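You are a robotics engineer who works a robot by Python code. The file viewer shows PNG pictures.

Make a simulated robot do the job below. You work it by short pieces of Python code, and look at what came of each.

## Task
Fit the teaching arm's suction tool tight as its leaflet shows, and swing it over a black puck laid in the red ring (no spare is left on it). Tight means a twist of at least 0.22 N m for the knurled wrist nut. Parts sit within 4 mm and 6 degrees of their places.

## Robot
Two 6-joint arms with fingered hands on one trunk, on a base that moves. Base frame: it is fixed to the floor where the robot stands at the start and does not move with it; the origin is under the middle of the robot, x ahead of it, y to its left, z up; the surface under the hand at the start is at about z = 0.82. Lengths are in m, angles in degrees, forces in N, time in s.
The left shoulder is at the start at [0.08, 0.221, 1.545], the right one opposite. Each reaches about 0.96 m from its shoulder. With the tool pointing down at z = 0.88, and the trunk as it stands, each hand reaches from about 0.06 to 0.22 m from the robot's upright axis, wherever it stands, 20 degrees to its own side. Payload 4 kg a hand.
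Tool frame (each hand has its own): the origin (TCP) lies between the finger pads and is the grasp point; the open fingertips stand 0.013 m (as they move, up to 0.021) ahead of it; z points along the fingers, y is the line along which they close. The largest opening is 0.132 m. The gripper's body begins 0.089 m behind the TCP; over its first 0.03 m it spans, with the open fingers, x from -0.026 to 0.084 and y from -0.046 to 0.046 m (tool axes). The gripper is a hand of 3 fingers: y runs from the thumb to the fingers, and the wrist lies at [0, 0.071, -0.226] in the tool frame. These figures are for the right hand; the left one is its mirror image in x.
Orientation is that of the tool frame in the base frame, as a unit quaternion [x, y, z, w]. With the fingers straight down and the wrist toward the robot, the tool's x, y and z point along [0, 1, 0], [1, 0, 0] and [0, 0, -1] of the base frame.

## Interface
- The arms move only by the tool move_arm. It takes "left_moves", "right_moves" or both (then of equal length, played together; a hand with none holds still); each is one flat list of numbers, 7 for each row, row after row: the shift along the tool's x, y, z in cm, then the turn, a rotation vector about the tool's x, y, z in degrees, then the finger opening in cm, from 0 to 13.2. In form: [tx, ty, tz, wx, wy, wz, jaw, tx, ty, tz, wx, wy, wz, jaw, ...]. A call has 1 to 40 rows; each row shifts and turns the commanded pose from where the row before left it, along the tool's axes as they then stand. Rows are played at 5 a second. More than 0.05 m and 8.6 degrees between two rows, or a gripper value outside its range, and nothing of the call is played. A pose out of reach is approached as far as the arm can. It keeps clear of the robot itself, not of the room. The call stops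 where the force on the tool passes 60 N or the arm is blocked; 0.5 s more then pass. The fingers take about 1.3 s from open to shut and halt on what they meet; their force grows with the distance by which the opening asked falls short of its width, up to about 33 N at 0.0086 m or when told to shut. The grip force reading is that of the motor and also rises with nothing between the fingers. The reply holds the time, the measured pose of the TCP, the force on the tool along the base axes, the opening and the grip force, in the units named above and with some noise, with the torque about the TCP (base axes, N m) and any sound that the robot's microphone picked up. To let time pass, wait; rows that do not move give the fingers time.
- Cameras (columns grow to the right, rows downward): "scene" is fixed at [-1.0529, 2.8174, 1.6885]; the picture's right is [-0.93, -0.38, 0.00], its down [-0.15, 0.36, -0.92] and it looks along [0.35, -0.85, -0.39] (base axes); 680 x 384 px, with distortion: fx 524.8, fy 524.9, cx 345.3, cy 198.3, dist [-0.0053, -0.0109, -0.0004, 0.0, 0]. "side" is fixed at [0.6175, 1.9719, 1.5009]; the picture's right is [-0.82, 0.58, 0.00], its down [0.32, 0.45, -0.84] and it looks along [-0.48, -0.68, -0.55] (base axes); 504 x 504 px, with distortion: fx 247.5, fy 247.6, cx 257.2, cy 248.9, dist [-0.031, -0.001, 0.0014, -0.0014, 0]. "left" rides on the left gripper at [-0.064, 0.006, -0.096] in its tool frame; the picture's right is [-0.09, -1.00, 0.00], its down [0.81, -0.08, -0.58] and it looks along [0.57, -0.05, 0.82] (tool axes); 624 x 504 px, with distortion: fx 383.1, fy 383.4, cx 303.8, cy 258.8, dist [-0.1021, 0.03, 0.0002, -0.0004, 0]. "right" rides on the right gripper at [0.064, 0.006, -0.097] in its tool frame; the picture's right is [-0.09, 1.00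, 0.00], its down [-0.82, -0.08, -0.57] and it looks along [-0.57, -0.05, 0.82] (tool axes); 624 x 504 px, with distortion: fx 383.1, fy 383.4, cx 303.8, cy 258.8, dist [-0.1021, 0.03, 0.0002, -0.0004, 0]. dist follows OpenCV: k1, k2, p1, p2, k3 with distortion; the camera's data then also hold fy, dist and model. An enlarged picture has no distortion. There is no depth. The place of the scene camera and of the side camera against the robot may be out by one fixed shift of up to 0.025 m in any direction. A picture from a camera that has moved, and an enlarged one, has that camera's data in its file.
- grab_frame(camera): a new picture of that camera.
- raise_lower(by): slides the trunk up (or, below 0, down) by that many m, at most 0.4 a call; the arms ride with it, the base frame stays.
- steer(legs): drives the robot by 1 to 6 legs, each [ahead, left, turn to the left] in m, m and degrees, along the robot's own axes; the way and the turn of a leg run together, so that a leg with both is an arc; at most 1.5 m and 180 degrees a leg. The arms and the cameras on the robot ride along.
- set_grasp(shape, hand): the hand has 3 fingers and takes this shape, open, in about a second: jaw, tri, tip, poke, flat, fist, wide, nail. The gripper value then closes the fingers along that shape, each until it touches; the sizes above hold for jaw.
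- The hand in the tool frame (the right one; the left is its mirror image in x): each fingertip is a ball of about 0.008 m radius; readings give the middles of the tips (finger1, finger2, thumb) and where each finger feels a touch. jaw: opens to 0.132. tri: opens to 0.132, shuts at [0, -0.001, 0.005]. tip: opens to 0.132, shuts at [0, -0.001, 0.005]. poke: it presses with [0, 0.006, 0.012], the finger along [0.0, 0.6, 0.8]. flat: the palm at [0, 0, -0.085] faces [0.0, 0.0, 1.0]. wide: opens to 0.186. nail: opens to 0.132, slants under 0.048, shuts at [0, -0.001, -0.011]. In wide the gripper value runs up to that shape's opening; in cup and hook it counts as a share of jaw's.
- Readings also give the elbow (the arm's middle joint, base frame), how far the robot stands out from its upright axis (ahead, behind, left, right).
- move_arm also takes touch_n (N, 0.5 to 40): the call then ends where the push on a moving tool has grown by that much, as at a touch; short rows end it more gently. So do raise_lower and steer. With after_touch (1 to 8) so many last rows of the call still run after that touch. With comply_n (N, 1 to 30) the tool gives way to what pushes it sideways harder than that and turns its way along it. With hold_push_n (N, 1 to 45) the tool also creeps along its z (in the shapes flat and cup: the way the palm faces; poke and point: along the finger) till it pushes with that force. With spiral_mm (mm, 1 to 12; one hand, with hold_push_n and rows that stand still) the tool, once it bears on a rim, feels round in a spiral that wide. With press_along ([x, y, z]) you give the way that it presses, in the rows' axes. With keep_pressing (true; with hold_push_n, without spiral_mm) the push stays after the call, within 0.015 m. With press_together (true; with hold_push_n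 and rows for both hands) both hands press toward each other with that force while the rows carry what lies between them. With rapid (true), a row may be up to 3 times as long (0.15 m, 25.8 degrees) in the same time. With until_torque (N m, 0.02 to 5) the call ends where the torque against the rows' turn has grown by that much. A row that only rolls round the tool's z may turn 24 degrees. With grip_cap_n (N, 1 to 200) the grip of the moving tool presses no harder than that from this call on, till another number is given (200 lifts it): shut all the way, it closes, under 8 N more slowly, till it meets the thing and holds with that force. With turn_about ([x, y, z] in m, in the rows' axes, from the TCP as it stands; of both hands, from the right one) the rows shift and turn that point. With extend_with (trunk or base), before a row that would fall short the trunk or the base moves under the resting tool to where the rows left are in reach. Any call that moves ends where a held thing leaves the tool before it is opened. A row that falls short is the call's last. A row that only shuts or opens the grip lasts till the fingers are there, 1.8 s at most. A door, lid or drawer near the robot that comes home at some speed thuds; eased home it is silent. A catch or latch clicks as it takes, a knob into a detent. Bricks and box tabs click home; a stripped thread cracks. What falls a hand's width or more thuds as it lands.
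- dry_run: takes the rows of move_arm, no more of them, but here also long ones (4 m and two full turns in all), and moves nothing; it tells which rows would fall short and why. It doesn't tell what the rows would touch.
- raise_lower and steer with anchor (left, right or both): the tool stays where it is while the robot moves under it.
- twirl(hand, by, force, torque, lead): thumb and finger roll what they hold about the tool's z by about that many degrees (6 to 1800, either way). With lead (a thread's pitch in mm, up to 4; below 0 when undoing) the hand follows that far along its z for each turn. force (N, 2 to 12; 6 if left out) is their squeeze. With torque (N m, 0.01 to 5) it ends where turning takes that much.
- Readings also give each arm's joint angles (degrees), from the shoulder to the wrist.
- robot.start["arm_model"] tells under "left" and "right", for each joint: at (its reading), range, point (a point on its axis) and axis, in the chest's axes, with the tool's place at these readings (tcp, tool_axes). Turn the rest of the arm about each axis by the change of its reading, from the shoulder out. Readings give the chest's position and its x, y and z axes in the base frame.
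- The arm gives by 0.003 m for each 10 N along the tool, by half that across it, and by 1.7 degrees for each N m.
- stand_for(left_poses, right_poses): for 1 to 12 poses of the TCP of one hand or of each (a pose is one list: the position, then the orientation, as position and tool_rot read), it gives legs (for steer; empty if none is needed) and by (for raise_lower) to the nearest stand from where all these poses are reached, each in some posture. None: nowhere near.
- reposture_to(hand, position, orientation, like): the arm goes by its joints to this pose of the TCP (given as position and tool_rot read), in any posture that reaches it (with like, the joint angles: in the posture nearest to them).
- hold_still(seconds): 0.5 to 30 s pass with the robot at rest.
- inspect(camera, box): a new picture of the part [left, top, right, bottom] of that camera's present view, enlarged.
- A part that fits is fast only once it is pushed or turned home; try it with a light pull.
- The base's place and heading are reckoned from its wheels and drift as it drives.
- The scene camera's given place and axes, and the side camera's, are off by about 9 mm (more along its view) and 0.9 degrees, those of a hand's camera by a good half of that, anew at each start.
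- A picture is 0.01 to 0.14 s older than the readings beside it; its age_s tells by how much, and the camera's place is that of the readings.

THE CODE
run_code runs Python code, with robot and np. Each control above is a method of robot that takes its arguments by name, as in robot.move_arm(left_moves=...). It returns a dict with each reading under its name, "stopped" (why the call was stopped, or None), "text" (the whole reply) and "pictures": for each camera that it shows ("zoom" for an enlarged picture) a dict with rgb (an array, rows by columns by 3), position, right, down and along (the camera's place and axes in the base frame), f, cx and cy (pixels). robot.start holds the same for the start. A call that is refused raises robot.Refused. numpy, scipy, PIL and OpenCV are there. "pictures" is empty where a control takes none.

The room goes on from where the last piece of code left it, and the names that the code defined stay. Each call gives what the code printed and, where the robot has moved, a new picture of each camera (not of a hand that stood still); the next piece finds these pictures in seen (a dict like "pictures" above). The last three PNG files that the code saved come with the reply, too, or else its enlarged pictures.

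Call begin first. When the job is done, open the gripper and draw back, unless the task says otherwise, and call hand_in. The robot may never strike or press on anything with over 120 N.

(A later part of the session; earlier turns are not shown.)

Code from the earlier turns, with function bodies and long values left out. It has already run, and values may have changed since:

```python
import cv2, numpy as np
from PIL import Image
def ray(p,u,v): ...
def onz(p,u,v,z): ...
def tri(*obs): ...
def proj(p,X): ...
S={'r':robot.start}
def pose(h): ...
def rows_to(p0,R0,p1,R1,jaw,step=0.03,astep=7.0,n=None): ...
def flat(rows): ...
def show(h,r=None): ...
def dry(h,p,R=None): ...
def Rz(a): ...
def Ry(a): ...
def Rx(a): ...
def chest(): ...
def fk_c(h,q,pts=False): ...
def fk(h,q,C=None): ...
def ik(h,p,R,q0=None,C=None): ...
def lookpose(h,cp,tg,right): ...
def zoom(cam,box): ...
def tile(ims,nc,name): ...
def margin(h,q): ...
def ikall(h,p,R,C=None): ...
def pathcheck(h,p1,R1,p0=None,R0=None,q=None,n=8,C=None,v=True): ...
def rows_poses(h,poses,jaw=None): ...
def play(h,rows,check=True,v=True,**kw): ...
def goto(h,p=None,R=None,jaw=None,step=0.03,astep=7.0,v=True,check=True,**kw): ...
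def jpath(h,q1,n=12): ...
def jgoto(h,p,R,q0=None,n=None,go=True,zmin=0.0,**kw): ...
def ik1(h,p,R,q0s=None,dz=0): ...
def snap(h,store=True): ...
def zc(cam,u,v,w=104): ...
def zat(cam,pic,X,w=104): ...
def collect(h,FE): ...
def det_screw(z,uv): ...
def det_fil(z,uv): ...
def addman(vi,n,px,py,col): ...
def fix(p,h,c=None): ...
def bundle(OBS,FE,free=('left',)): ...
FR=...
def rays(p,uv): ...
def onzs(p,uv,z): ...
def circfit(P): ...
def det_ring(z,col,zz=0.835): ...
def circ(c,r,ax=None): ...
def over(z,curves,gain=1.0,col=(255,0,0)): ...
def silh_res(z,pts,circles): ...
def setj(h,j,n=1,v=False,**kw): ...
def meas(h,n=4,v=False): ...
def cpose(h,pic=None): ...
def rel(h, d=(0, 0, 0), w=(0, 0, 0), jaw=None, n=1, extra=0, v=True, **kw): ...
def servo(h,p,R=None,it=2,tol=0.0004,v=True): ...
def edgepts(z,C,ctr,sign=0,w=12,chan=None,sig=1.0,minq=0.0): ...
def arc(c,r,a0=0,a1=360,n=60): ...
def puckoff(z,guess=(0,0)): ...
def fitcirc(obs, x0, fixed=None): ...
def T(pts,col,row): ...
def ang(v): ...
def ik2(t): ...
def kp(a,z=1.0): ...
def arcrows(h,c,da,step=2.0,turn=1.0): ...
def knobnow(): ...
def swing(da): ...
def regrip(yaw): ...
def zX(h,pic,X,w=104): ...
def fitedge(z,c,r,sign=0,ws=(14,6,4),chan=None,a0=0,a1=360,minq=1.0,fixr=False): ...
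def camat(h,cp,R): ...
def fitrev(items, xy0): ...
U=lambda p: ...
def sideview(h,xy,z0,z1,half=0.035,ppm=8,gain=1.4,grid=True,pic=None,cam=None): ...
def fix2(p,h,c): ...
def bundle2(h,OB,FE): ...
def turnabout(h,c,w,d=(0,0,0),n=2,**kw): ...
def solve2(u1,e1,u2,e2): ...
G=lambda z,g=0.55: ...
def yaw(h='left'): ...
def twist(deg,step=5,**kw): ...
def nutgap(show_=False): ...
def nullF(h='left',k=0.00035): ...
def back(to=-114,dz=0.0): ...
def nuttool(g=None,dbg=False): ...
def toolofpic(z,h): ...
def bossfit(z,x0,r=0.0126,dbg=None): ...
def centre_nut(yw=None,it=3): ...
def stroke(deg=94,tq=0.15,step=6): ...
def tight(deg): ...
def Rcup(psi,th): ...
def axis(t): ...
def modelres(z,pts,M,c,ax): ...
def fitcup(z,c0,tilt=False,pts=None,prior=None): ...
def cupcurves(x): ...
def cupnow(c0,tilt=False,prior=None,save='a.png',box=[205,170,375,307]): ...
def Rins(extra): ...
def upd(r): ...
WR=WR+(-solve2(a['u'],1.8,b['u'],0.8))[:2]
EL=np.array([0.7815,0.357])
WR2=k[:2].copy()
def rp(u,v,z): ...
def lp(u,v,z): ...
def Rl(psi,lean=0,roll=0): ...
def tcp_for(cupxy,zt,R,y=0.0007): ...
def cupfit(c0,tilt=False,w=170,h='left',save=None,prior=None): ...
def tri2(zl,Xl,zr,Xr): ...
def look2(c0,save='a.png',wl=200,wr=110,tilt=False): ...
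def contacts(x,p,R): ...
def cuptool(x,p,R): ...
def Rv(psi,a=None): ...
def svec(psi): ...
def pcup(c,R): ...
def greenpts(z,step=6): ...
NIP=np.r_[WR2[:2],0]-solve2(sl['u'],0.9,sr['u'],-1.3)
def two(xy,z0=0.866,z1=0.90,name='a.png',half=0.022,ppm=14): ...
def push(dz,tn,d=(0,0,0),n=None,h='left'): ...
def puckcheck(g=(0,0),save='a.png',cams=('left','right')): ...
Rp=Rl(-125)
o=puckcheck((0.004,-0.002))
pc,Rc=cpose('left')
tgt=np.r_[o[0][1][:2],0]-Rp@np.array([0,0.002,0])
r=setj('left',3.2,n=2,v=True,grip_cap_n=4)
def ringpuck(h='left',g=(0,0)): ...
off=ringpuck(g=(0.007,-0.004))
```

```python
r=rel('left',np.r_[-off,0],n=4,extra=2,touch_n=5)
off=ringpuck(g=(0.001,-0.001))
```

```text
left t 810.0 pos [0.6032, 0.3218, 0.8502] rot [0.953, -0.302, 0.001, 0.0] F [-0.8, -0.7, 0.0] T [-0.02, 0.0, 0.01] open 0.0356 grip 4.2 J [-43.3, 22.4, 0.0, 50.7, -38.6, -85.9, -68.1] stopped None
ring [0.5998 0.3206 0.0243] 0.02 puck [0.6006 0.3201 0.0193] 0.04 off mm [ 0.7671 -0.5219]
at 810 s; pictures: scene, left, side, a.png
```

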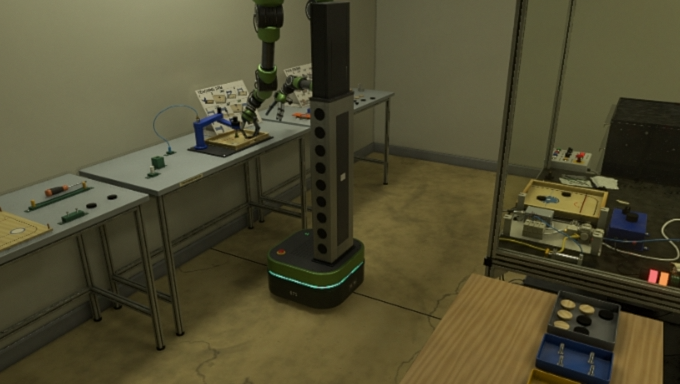

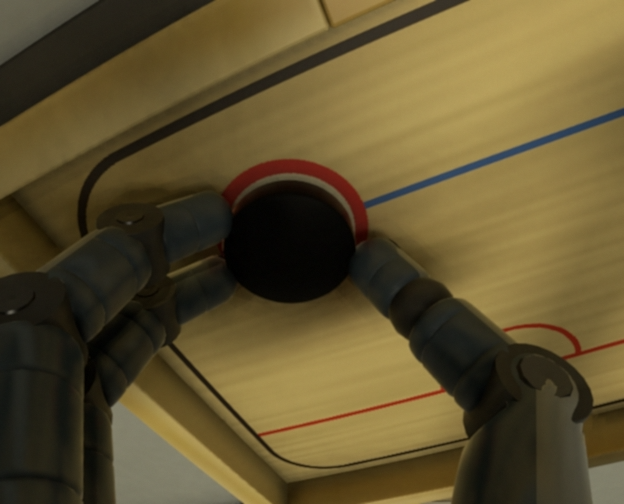

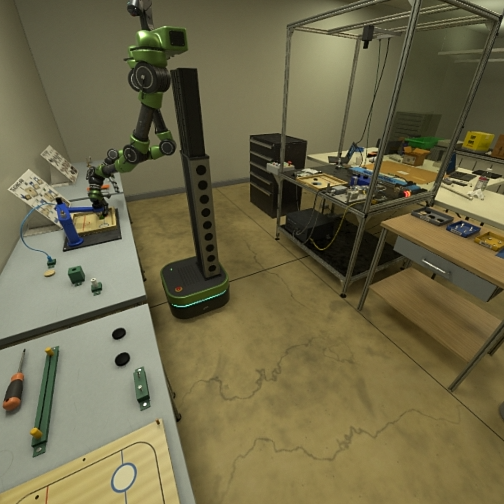

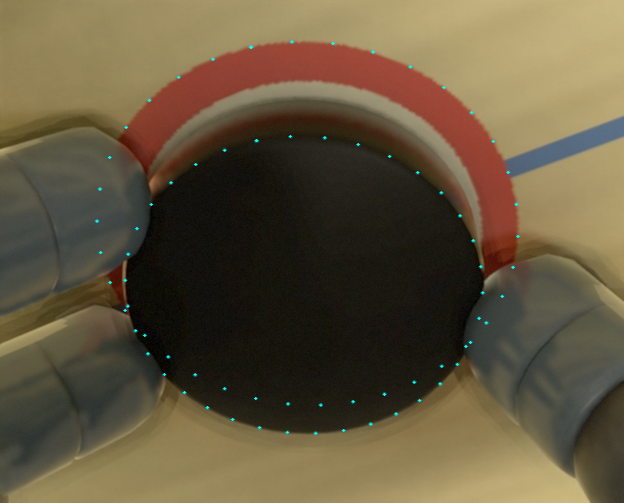

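```python
r=rel('left',np.r_[-off,0],n=2,extra=2,touch_n=5)
off=ringpuck(g=(0.0,-0.0))
r=setj('left',4.4); r=setj('left',6.0)
r=rel('left',(0,0,0.05),n=4)
o=puckcheck((0,0))
```

```text
left t 811.0 pos [0.6013, 0.3219, 0.8513] rot [0.953, -0.302, 0.002, 0.001] F [-1.1, -0.6, 0.0] T [0.0, -0.03, 0.01] open 0.0356 grip 4.0 J [-43.3, 21.9, 0.0, 51.6, -38.6, -86.2, -68.3] stopped None
ring [0.5996 0.3204 0.0244] 0.02 puck [0.5995 0.3205 0.0196] 0.09 off mm [-0.0638  0.1739]
left t 814.5 pos [0.6022, 0.3217, 0.902] rot [0.953, -0.302, 0.001, 0.0] F [0.4, 0.3, 0.1] T [-0.03, -0.03, -0.01] open 0.0592 grip 0.0 J [-43.2, 18.7, 0.0, 65.1, -38.6, -94.3, -74.8] stopped None
ring [0.5999 0.3196 0.0246] 0.03 puck [0.5985 0.3207 0.0207] 0.31 off mm [-1.3826  1.1727]
ring [0.6006 0.3253 0.0256] 0.03 puck [0.6004 0.3255 0.0205] 0.03 off mm [-0.2163  0.2523]
at 814 s; pictures: scene, left, side, a.png
```

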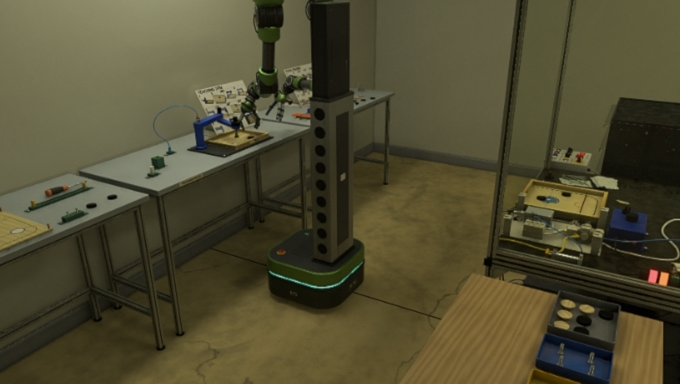

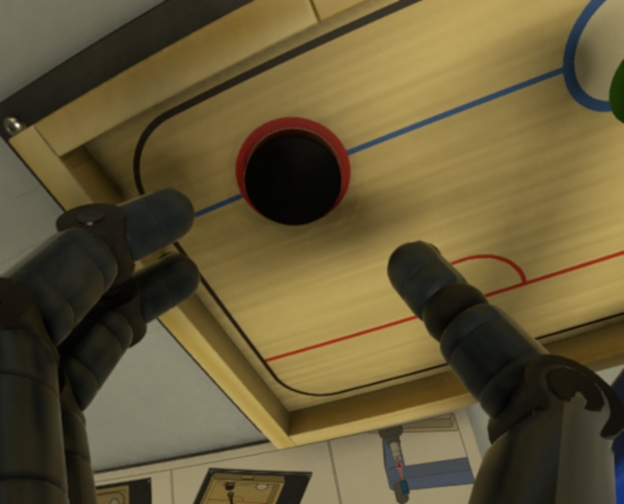

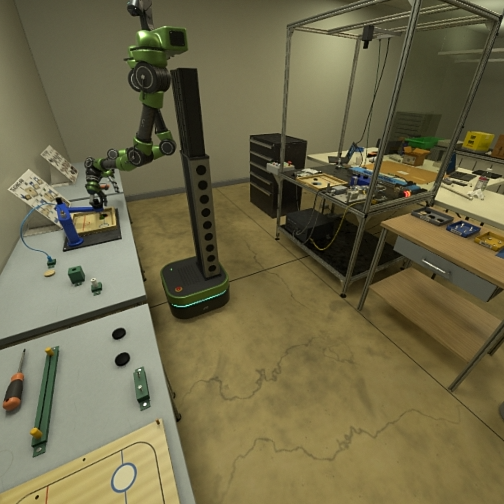

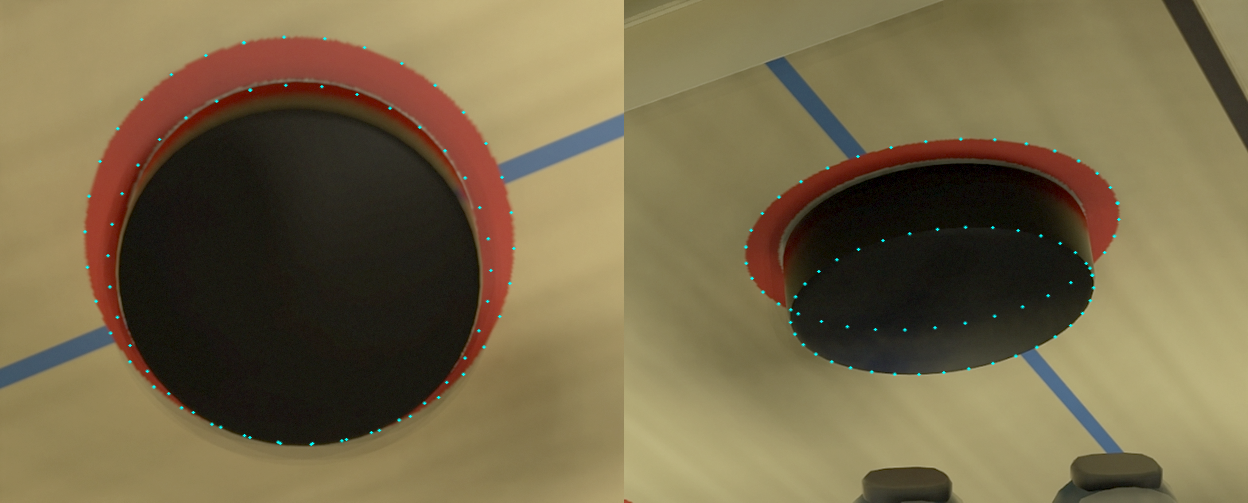

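```python
print(EL,WR,WR2,NIP)
r=goto('left',np.array([0.59,0.325,1.03]),Rl(-145),step=0.03,touch_n=5); assert not r['stopped']
Rs=Rl(-155); WC=np.array([0.6112,0.4448,0])
pt=WC-Rs@np.array([0,0.0012,0])
setj('left',8.0)
r=goto('left',pt+[0,0,1.03],Rs,step=0.03,touch_n=5); assert not r['stopped']
```

```text
[0.7815 0.357 ] [0.5952 0.3183] [0.6125 0.4446] [0.6112 0.4449 0.    ]
left t 820.1 pos [0.5883, 0.3243, 1.0289] rot [0.887, -0.461, -0.003, -0.001] F [-0.5, 0.9, 0.1] T [0.01, 0.04, 0.0] open 0.0592 grip 0.2 J [-44.6, 13.1, 0.0, 94.5, -40.7, -101.1, -104.7] stopped None
left t 826.4 pos [0.6132, 0.445, 1.0296] rot [0.845, -0.535, 0.002, -0.002] F [0.3, -0.3, 1.0] T [0.01, 0.01, 0.01] open 0.0799 grip 0.1 J [-30.0, 1.2, 0.0, 109.3, -34.5, -88.6, -124.5] stopped None
at 826 s; pictures: scene, left, side
```

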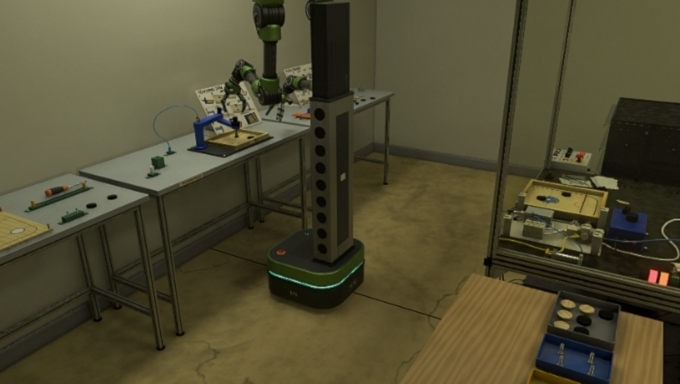

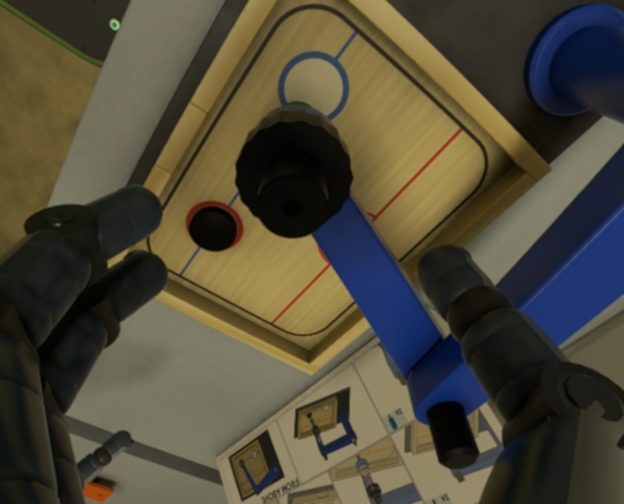

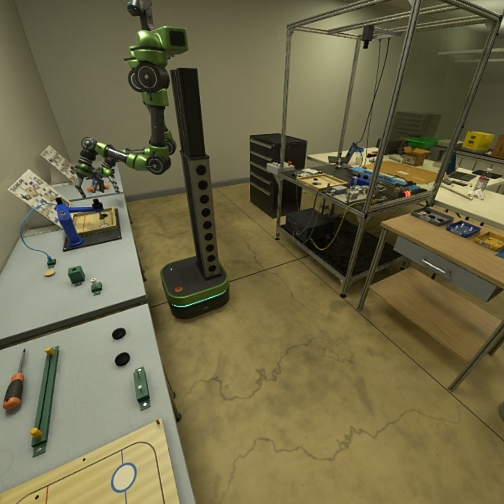

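```python
r=goto('left',pt+[0,0,0.937],Rl(-154),step=0.012,touch_n=4); assert not r['stopped']
r=setj('left',5.6,v=True,grip_cap_n=12)
r=setj('left',3.0,n=2,v=True,grip_cap_n=12)
meas('left',2); print(S['F'],S['T'])
pic=robot.grab_frame(camera='right')['pictures']['right']
z=zX('right',fix(pic,'right'),np.r_[WC[:2],0.94],200); Image.fromarray(over(z,[],1.7)[::-1,::-1]).save('a.png')
```

```text
left t 830.6 pos [0.6141, 0.4462, 0.9364] rot [0.847, -0.532, 0.001, 0.002] F [-0.2, -0.5, 0.8] T [0.01, 0.0, -0.03] open 0.0799 grip 0.2 J [-29.6, -0.1, 0.0, 95.2, -35.3, -76.3, -115.6] stopped None
left 5.6 open 0.0565 grip 0.1 [[-0.0123, 0.0376, 0.0052], [0.0124, 0.036, 0.0056], [-0.0002, -0.0364, 0.0043]] F [-0.5, -0.1, -0.4] {} None
left 3.0 open 0.041 grip 12.0 [[-0.0113, 0.0272, 0.0056], [0.0122, 0.0286, 0.005], [0.0002, -0.0276, 0.0038]] F [0.5, 0.4, 0.1] {'left_touch': [[-0.0082, 0.0236, 0.0049], [0.0093, 0.024, 0.0053], [-0.001, -0.0221, 0.0035]]} None
[-0.15  0.3  -0.2 ] [-0.01   0.005 -0.045]
at 834 s; pictures: scene, left, side, a.png
```

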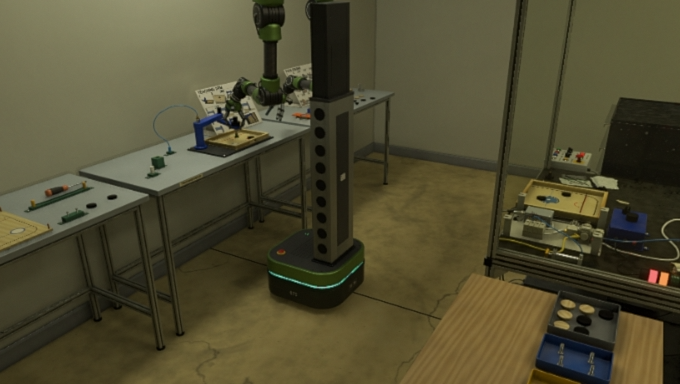

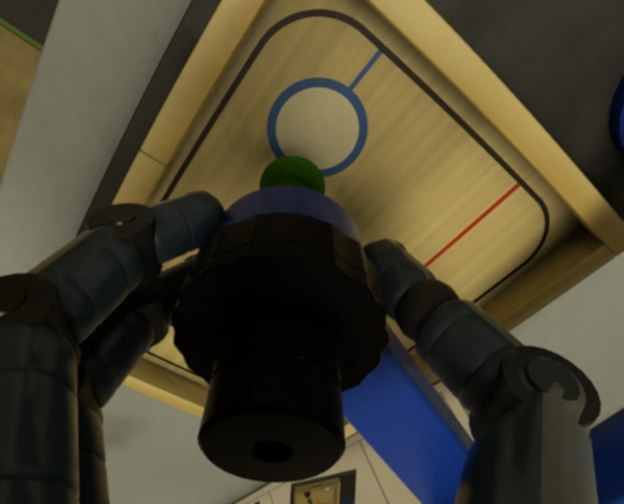

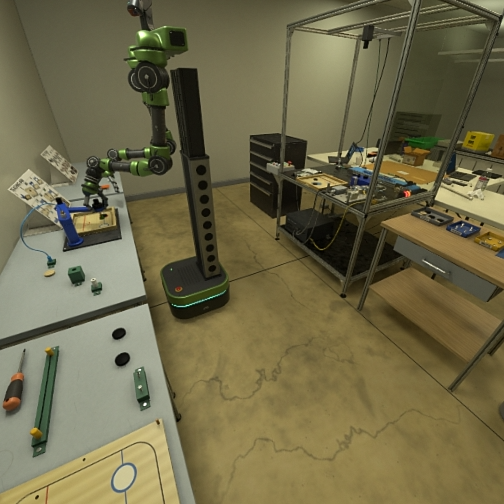

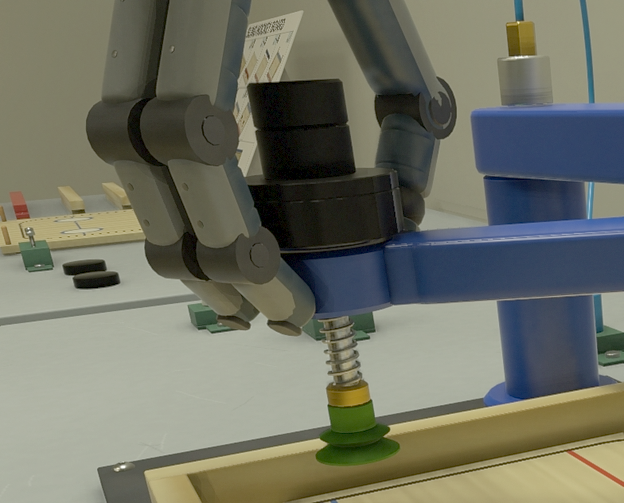

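```python
rows=arcrows('left',EL,37.5,1.0,1.0)
r=play('left',rows,touch_n=15)
meas('left',2); print(S['F'],S['T'])
def axischeck(name='a.png',z0=0.828,z1=0.90,cams=('left','right'),ppm=9,half=0.033):
    out=[sideview(h,FR['red'][:2],z0,z1,half=half,ppm=ppm,gain=1.7) for h in cams]
    tile([o_['im'] for o_ in out],len(out),name); print([o_['u'].round(3) for o_ in out]); return out
ac=axischeck()
```

```text
left t 842.2 pos [0.5931, 0.3259, 0.9356] rot [0.972, -0.234, 0.002, 0.002] F [-0.9, 2.5, -2.4] T [-0.02, 0.04, -0.1] open 0.0407 grip 11.9 J [-43.4, 17.8, 0.0, 72.3, -37.8, -104.2, -72.1] stopped None
[-0.3  2.8 -2.7] [ 0.015  0.    -0.08 ]
[array([-0.43 , -0.903,  0.   ]), array([ 0.909, -0.417,  0.   ])]
at 843 s; pictures: scene, left, side, a.png
```

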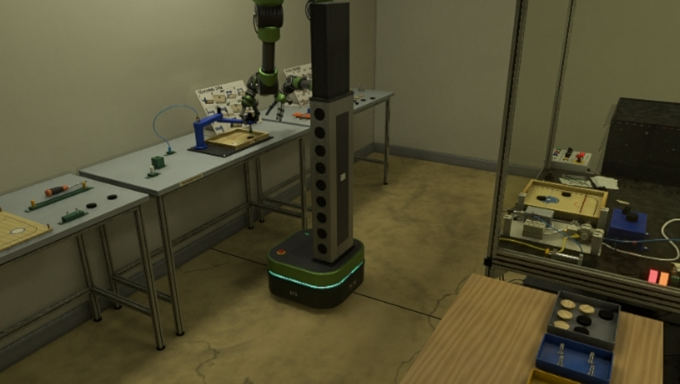

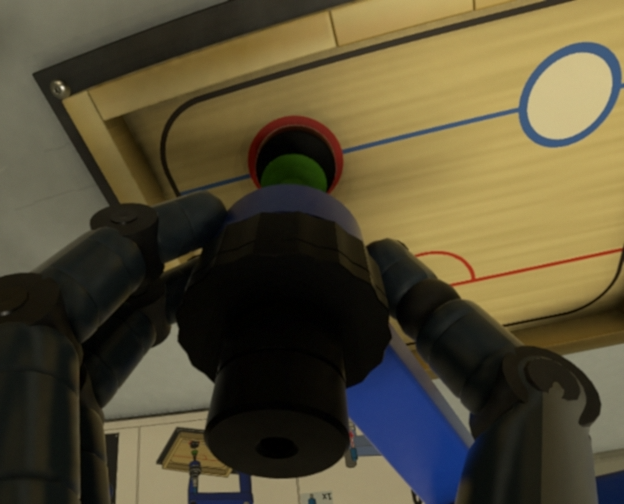

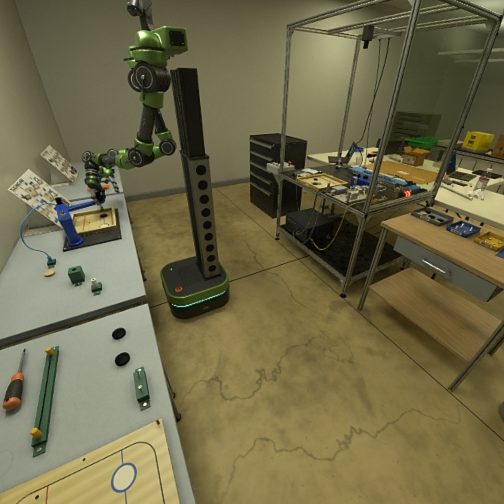

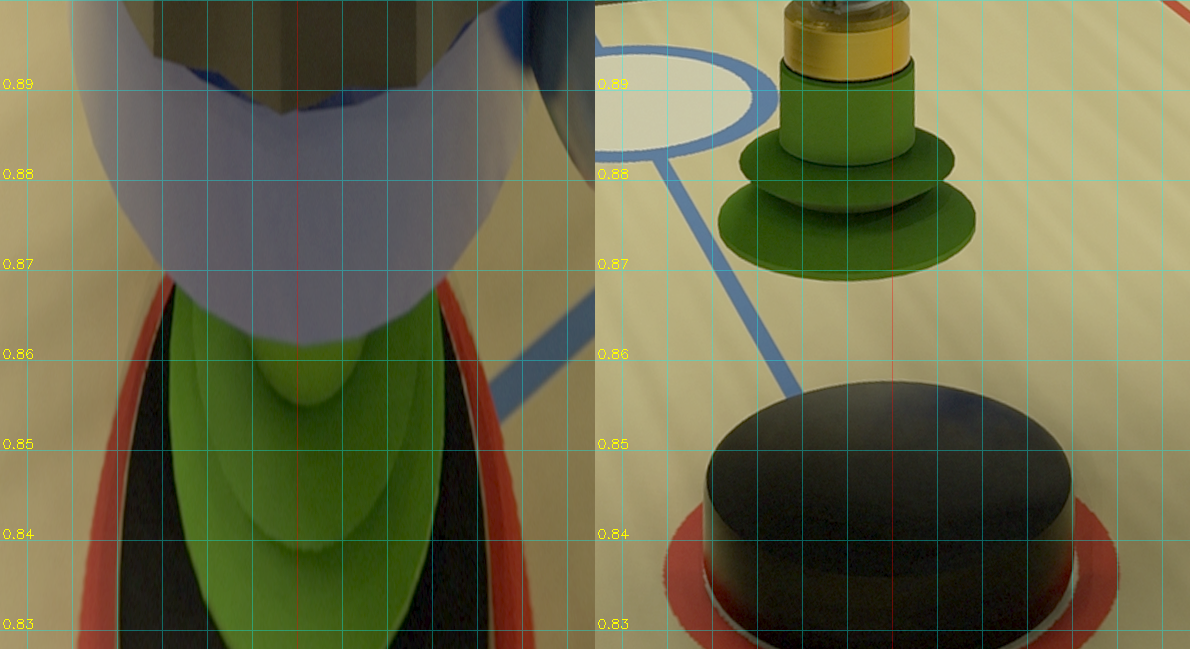

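```python
d=solve2(ac[0]['u'],0.0,ac[1]['u'],-5.3); print(d)
r=rel('left',d,n=5,extra=2,touch_n=15)
meas('left',2); print(S['F'],S['T'])
ac=axischeck()
```

```text
[ 0.0048 -0.0023  0.    ]
left t 844.8 pos [0.5988, 0.3218, 0.9359] rot [0.973, -0.232, 0.002, 0.003] F [-3.4, 1.1, -0.3] T [0.0, 0.02, 0.01] open 0.0407 grip 12.4 J [-43.1, 18.8, 0.0, 70.9, -37.6, -103.7, -71.9] stopped None
[-2.75  0.05 -0.85] [-0.005  0.015  0.02 ]
[array([-0.421, -0.907,  0.   ]), array([ 0.909, -0.417,  0.   ])]
at 846 s; pictures: scene, left, side, a.png
```

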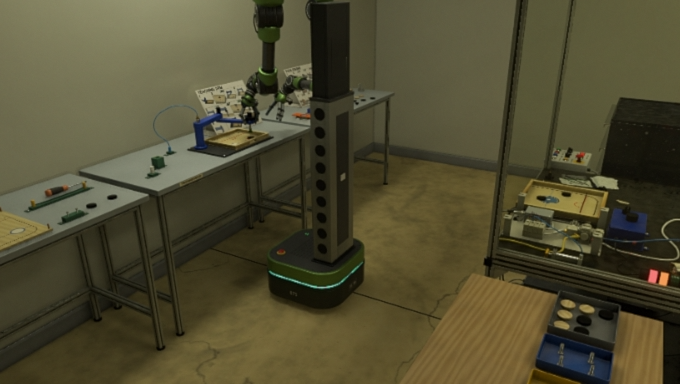

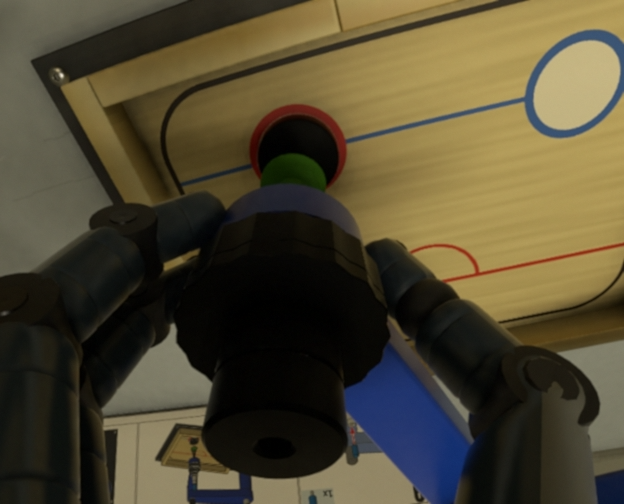

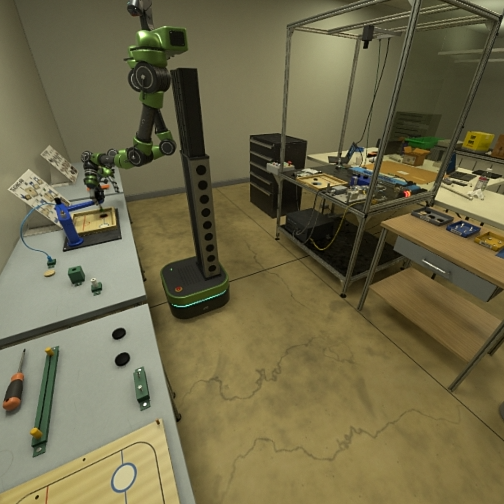

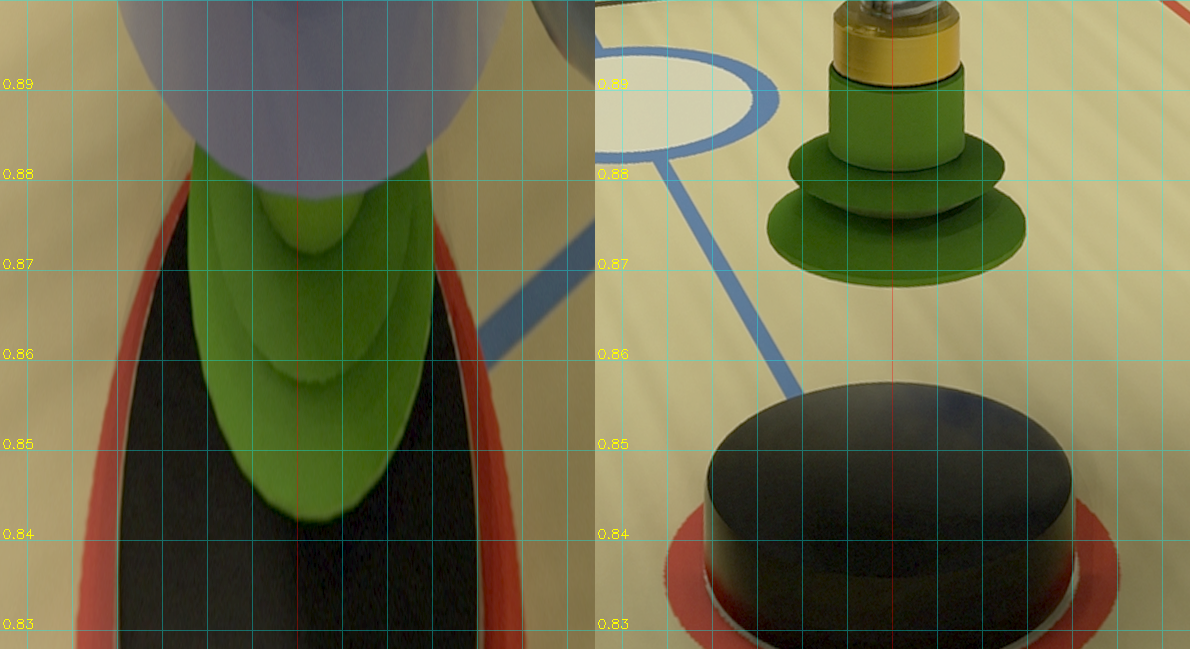

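```python
d=solve2(ac[0]['u'],1.2,ac[1]['u'],0.5); print(d)
r=rel('left',d,n=2,extra=2,touch_n=15)
r=setj('left',5.2); r=setj('left',8.0)
ac=axischeck()
r=rel('left',(0,0,0.03),n=3,touch_n=4,v=False); assert not r['stopped']
p,R=pose('left')
r=goto('left',np.r_[p[:2],1.04],Rl(-135),step=0.015,touch_n=4)
```

```text
[0.     0.0013 0.    ]
left t 846.9 pos [0.5992, 0.3219, 0.936] rot [0.973, -0.232, 0.002, 0.003] F [-1.3, -1.0, -1.2] T [0.02, 0.01, 0.04] open 0.0404 grip 12.5 J [-43.1, 18.7, 0.0, 71.1, -37.6, -103.7, -71.8] stopped None
[array([-0.426, -0.905,  0.   ]), array([ 0.909, -0.417,  0.   ])]
left t 854.1 pos [0.5999, 0.3232, 1.0383] rot [0.924, -0.382, -0.003, -0.001] F [-0.1, 0.1, 0.0] T [-0.01, 0.0, -0.01] open 0.0806 grip 0.1 J [-43.5, 16.4, 0.0, 91.6, -41.9, -106.9, -98.2] stopped None
at 854 s; pictures: scene, left, side, a.png
```

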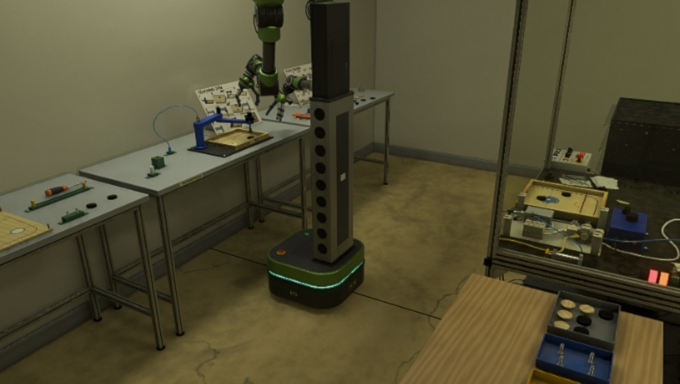

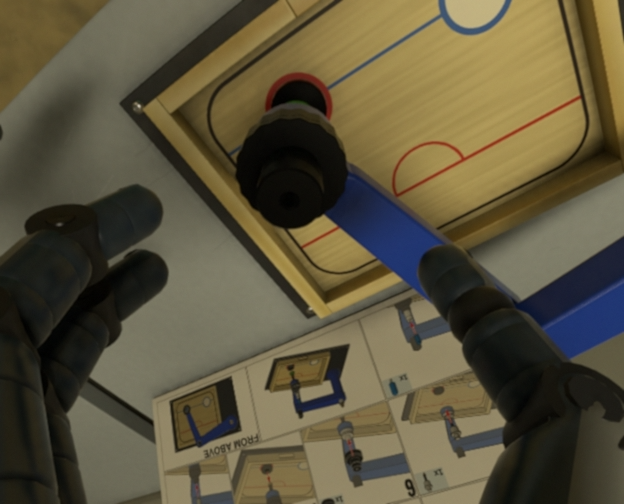

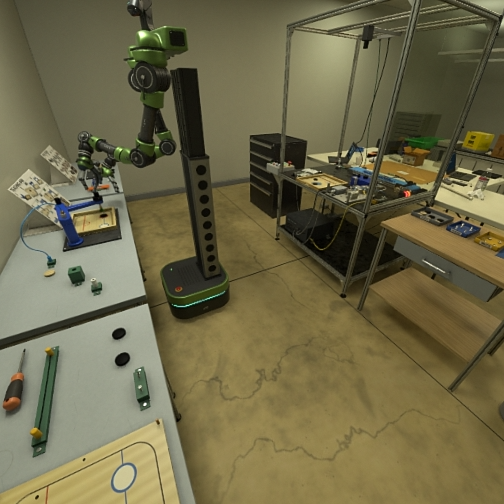

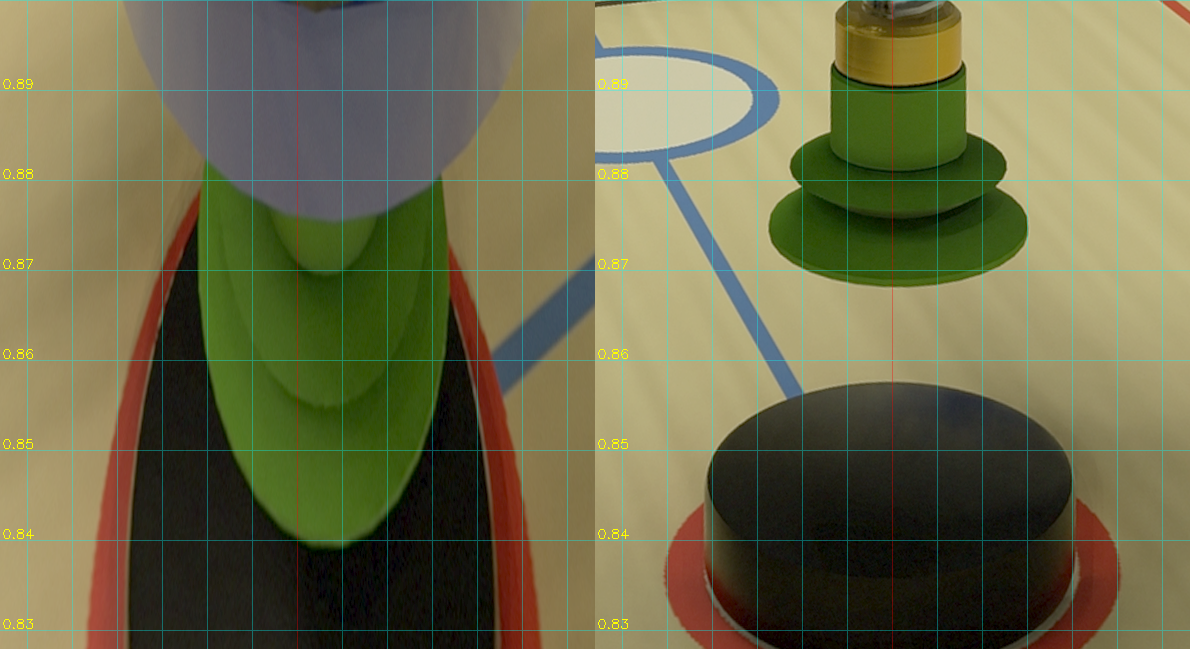

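```python
FIL=np.array([0.711,1.011,0.867])
for p_,y_ in [((0.56,0.55,1.05),-125),((0.60,0.85,1.03),-110),((0.70,1.005,0.95),-105),((0.711,1.011,0.86),-105),((0.711,1.011,0.86),-95),((0.868,0.705,0.86),-105),((0.868,0.705,0.86),-125),((0.868,0.705,0.86),-90)]:
    print(p_,y_,ik('left',np.array(p_),Rl(y_)))
setj('left',3.5)
r=goto('left',np.array([0.56,0.55,1.05]),Rl(-125),step=0.03); assert not r['stopped']
r=goto('left',np.array([0.60,0.85,1.03]),Rl(-108),step=0.03); assert not r['stopped']
r=goto('left',np.array([0.70,1.005,0.94]),Rl(-100),step=0.025); assert not r['stopped']
```

```text
(0.56, 0.55, 1.05) -125 (array([ -21.1,   -7.1,    0. ,  121.6,  -40.9, -104. , -111.7]), 0.0)
(0.6, 0.85, 1.03) -110 (array([  29.5,   -0.4,    0. ,  111.1,  -28.2,  -82. , -136.5]), 0.0)
(0.7, 1.005, 0.95) -105 (array([  40.1,   25.3,    0. ,   63. ,  -29.3,  -59.7, -130.4]), 0.0)
(0.711, 1.011, 0.86) -105 (array([  40. ,   37.4,    0. ,   26.2,  -41.8,  -39.5, -111.5]), 0.0)
(0.711, 1.011, 0.86) -95 (array([ 39.2,  44.6,   0. ,  12.1, -50.1, -41.3, -93.5]), 0.116)
(0.868, 0.705, 0.86) -105 (array([  6.7,  46.1,   0. ,  12.1, -49.5, -51.2, -75.3]), 3.423)
(0.868, 0.705, 0.86) -125 (array([  7.5,  45.4,   0. ,  12.1, -51.3, -39.8, -90.5]), 2.174)
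(0.868, 0.705, 0.86) -90 (array([  6.6,  46.6,   0. ,  12.1, -45.8, -58.9, -65.3]), 4.417)
left t 857.9 pos [0.5583, 0.5506, 1.0493] rot [0.953, -0.302, 0.004, 0.0] F [-0.4, 0.4, 0.2] T [0.01, -0.01, -0.01] open 0.0352 grip 0.1 J [-21.8, -8.0, 0.0, 122.4, -41.1, -103.9, -110.9] stopped None
left t 861.6 pos [0.6007, 0.8518, 1.029] rot [0.988, -0.153, -0.002, 0.0] F [-0.7, 0.5, -0.1] T [0.0, -0.01, -0.01] open 0.0352 grip 0.1 J [29.0, -0.5, 0.0, 111.2, -29.6, -83.2, -134.3] stopped None
left t 863.9 pos [0.7011, 1.0028, 0.9388] rot [0.996, -0.088, -0.001, 0.001] F [-0.7, 0.0, 0.6] T [0.01, 0.03, 0.01] open 0.0352 grip 0.1 J [39.4, 25.3, 0.0, 61.7, -32.1, -61.4, -124.0] stopped None
at 864 s; pictures: scene, left, side
```

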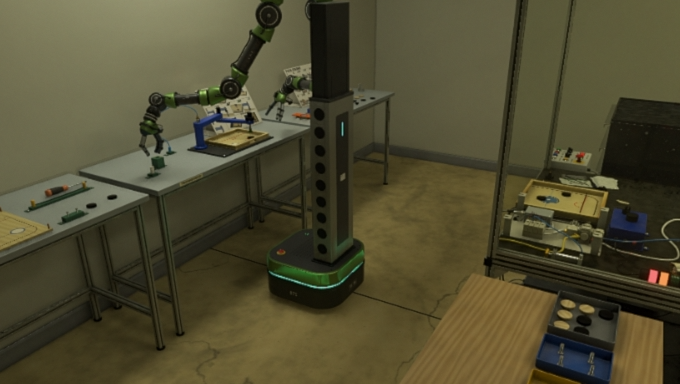

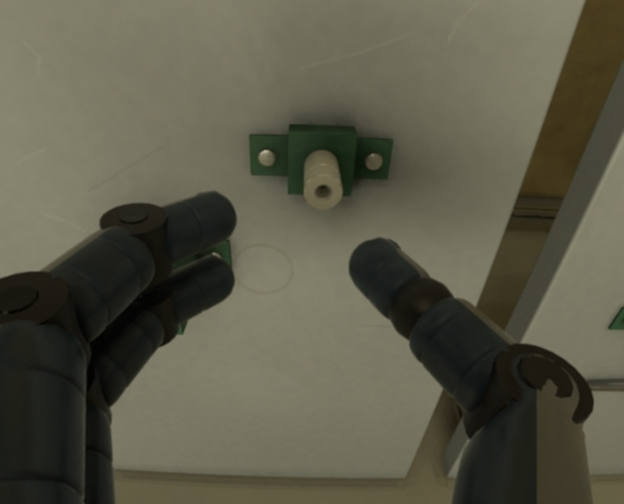

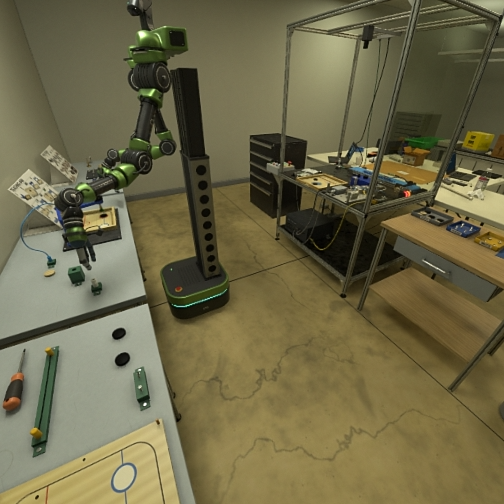

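```python
pic=robot.grab_frame(camera='left')['pictures']['left']
z1=zX('left',fix(pic,'left'),FIL-[0,0,0.01],110)
r=goto('left',np.array([0.735,1.013,0.905]),Rl(-112),step=0.02); assert not r['stopped']
pic=robot.grab_frame(camera='left')['pictures']['left']
z2=zX('left',fix(pic,'left'),FIL-[0,0,0.01],130)
Z=np.array([0,0,1.])
tile([over(z,[circ(FIL,0.008,Z),circ(FIL,0.003,Z)],1.3) for z in (z1,z2)],2,'a.png')
```

```text
left t 865.1 pos [0.7325, 1.0133, 0.9055] rot [0.981, -0.192, 0.002, -0.001] F [-0.7, 0.4, 0.2] T [-0.02, 0.01, -0.03] open 0.0352 grip 0.0 J [39.7, 32.1, 0.0, 44.8, -30.2, -46.0, -130.2] stopped None
at 865 s; pictures: scene, left, side, a.png
```

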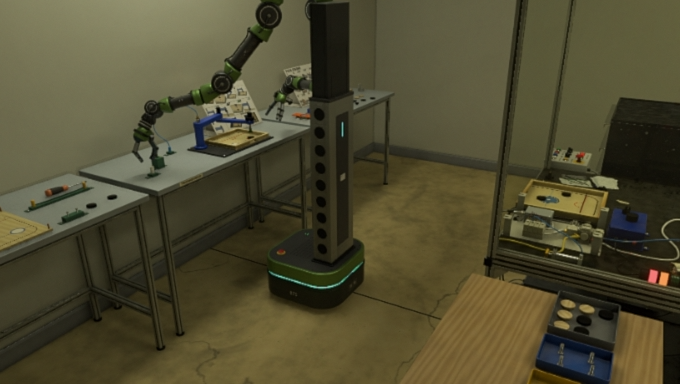

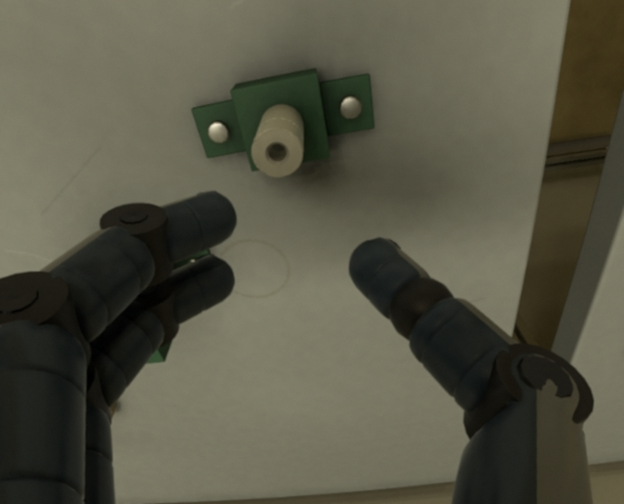

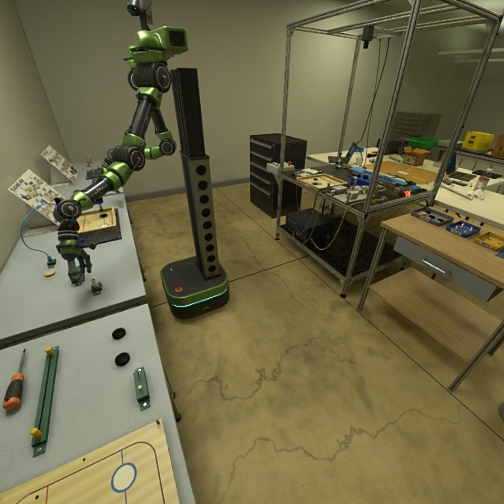

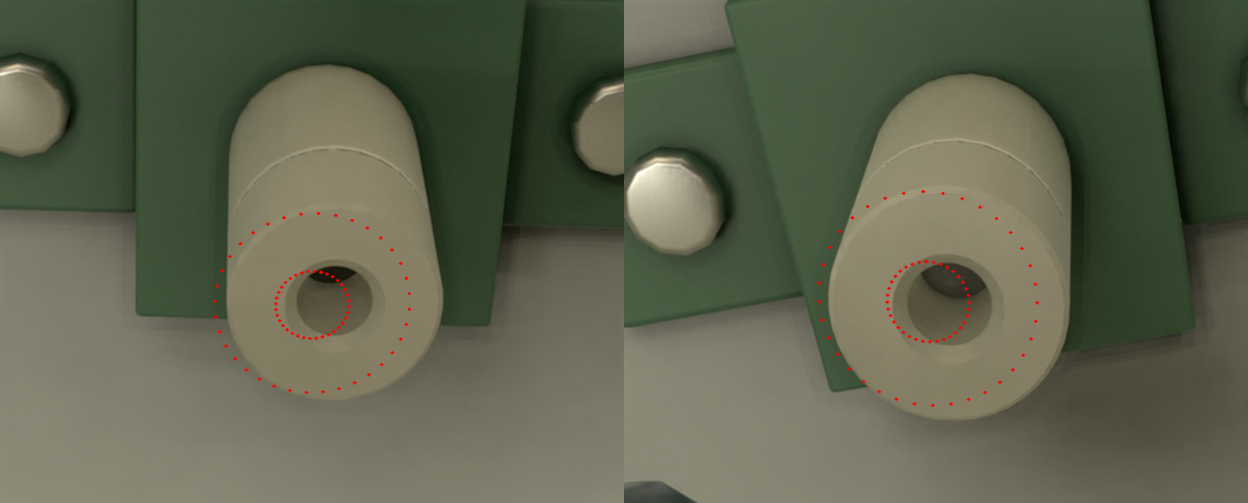

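```python
xt,e=fitcirc([(z1,[(286,304),(381,305),(333,259),(333,351)]),(z2,[(269,303),(380,308),(326,254),(324,363)])],[0.711,1.012,0.867,0.004]); print(xt,e)
xo,e=fitcirc([(z1,[(227,300),(443,303),(334,400),(260,372),(412,372)]),(z2,[(205,300),(446,305),(328,420),(240,384),(412,386)])],[0.711,1.012,0.867,0.008]); print(xo,e)
xb,e=fitcirc([(z1,[(325,65),(262,92),(385,87),(238,125),(410,120)]),(z2,[(342,74),(285,95),(403,95),(258,130),(437,132)])],[0.711,1.012,0.84,0.008],fixed={0:xo[0],1:xo[1]}); print(xb,e)
print(tri([(z1,333.5,305),(z2,324.5,307.5)]) if False else '')
tile([over(z,[circ(xt[:3],xt[3],Z),circ(xo[:3],xo[3],Z),circ(xb[:3],xb[3],Z)],1.3) for z in (z1,z2)],2,'a.png')
```

```text
[0.7116 1.0125 0.867  0.004 ] 0.33
[0.7111 1.0128 0.8679 0.0088] 0.31
[0.7111 1.0128 0.8344 0.0085] 0.31
at 865 s; pictures: a.png
```

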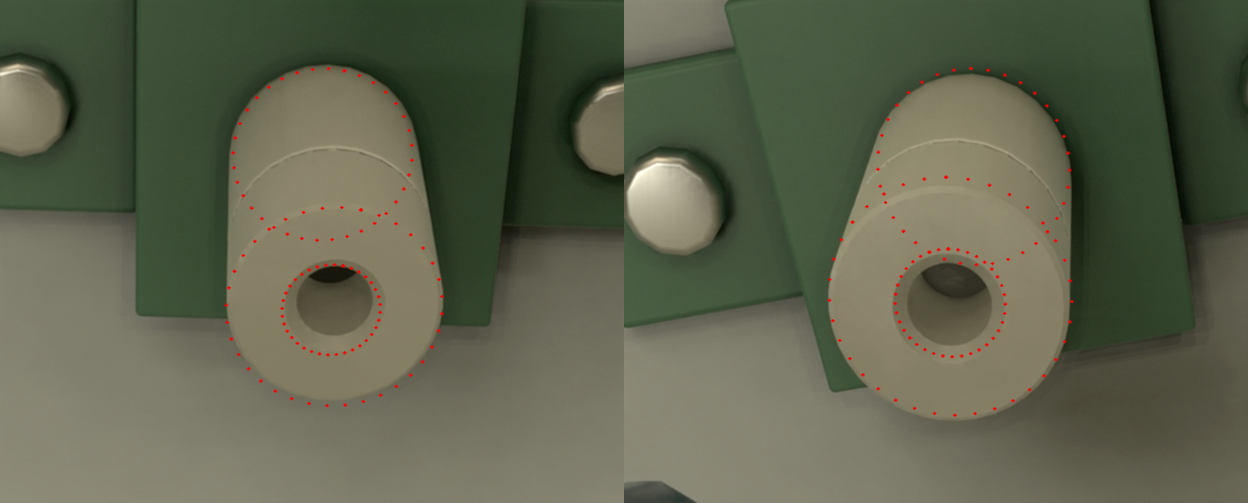

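```python
FIL=np.array([0.7114,1.0126,0.867]); Rf=Rl(-112)
pf=FIL-Rf@np.array([0,0.0022,0]); pf[2]=0.857
print(ik('left',pf,Rf))
setj('left',3.0)
r=goto('left',pf+[0,0,0.035],Rf,step=0.02); assert not r['stopped']
r=goto('left',pf,Rf,step=0.008,touch_n=3); assert not r['stopped']
def topfit(x0,r,h='left',w=130,sign=-1,ws=(25,10,5),a0=0,a1=360,free_z=True,save=None,chan=None):
    pic=robot.grab_frame(camera=h)['pictures'][h]; z=zX(h,fix(pic,h),np.array(x0),w)
    return z
z=topfit(FIL,0.004); p,R=toolofpic(z,'left')
Image.fromarray(over(z,[circ(FIL,0.004,Z),circ(FIL,0.0087,Z)],1.3)).save('a.png'); print(R.T@(FIL-p))
```

```text
(array([  40.9,   36.6,    0. ,   27.3,  -38.1,  -35. , -120.6]), 0.0)
left t 867.1 pos [0.7124, 1.013, 0.8937] rot [0.981, -0.192, 0.001, 0.0] F [0.7, 0.4, 0.0] T [-0.01, -0.02, 0.0] open 0.0299 grip 0.1 J [41.0, 29.2, 0.0, 47.4, -29.5, -45.4, -131.6] stopped None
left t 869.4 pos [0.7126, 1.017, 0.8566] rot [0.982, -0.187, 0.0, 0.001] F [-0.6, 0.3, -0.6] T [0.03, 0.0, -0.02] open 0.0299 grip 0.0 J [41.1, 35.2, 0.0, 30.3, -36.6, -36.4, -122.1] stopped None
[ 0.0012  0.005  -0.0097]
at 869 s; pictures: scene, left, side, a.png
```

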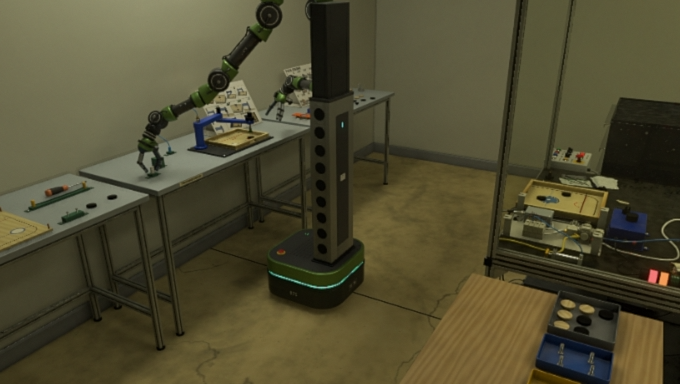

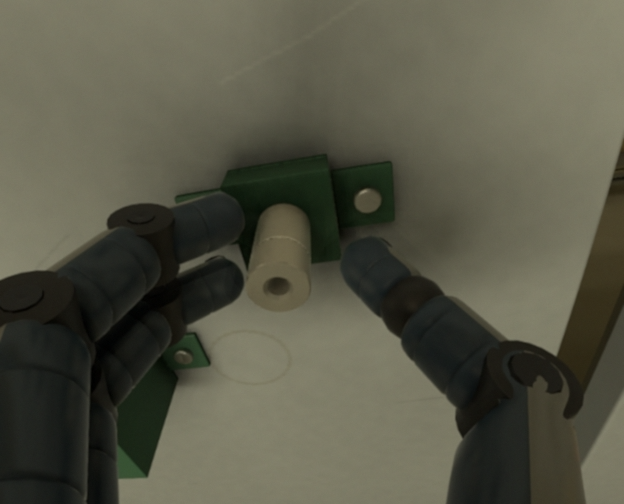

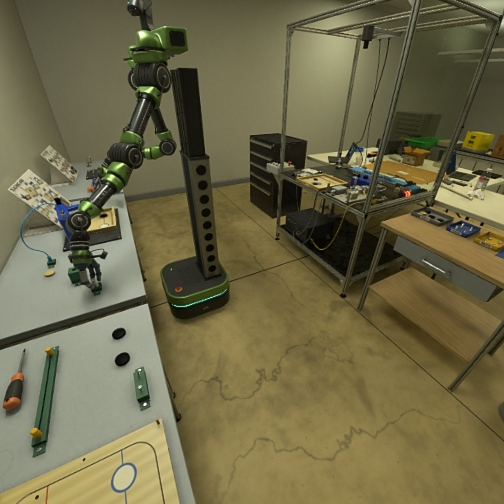

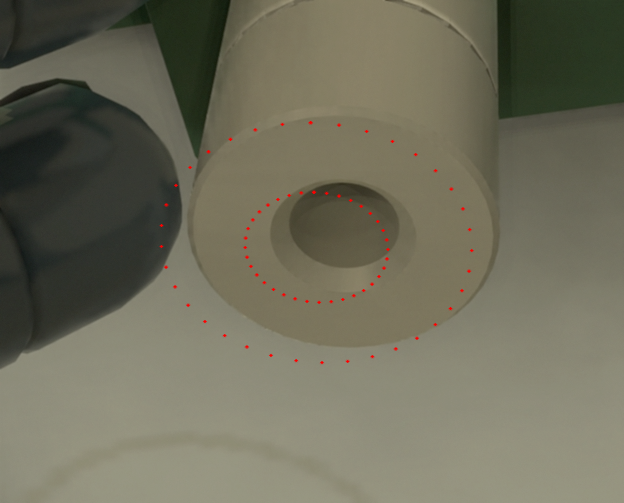

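```python
xt,e=fitcirc([(z,[(270,233),(416,240),(343,180),(343,294)])],[0.711,1.012,0.867,0.004],fixed={2:0.867}); print(xt,e)
xo,e=fitcirc([(z,[(188,222),(499,232),(345,347),(232,307),(455,314)])],[0.711,1.012,0.867,0.004],fixed={2:0.8665}); print(xo,e)
c=R.T@(xt[:3]-p); print(c)
d=R@np.array([c[0],c[1]-0.0022,0]); d[2]=0; print(d)
r=rel('left',d,n=1,extra=2)
r=setj('left',1.7,v=True,grip_cap_n=6)
r=setj('left',0.6,n=2,v=True,grip_cap_n=6)
meas('left',2); print(S['F'],S['T'])
```

```text
[0.7111 1.0143 0.867  0.0041] 0.02
[0.7111 1.0143 0.8665 0.0087] 0.01
[ 0.0003  0.0035 -0.0098]
[-0.0002 -0.0014  0.    ]
left t 870.1 pos [0.7137, 1.0154, 0.8577] rot [0.982, -0.187, 0.0, 0.0] F [-0.2, -0.8, -0.6] T [0.02, 0.01, -0.04] open 0.0299 grip 0.1 J [41.1, 34.9, 0.0, 31.1, -36.4, -36.7, -122.5] stopped None
left 1.7 open 0.0178 grip 0.0 [[-0.0118, 0.0156, 0.0054], [0.0123, 0.0158, 0.0041], [0.0, -0.0152, 0.0037]] F [-0.1, -1.7, 0.3] {} None
left 0.6 open 0.0111 grip 4.1 [[-0.012, 0.0136, 0.005], [0.0118, 0.0135, 0.0057], [0.0, -0.0134, 0.0035]] F [0.4, 2.0, 0.8] {'left_touch': [[-0.0064, 0.0086, 0.0047], [0.0067, 0.0076, 0.0048], [0.0006, -0.0061, 0.0039]]} None
[0.   0.05 0.75] [0.015 0.015 0.   ]
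at 874 s; pictures: scene, left, side
```

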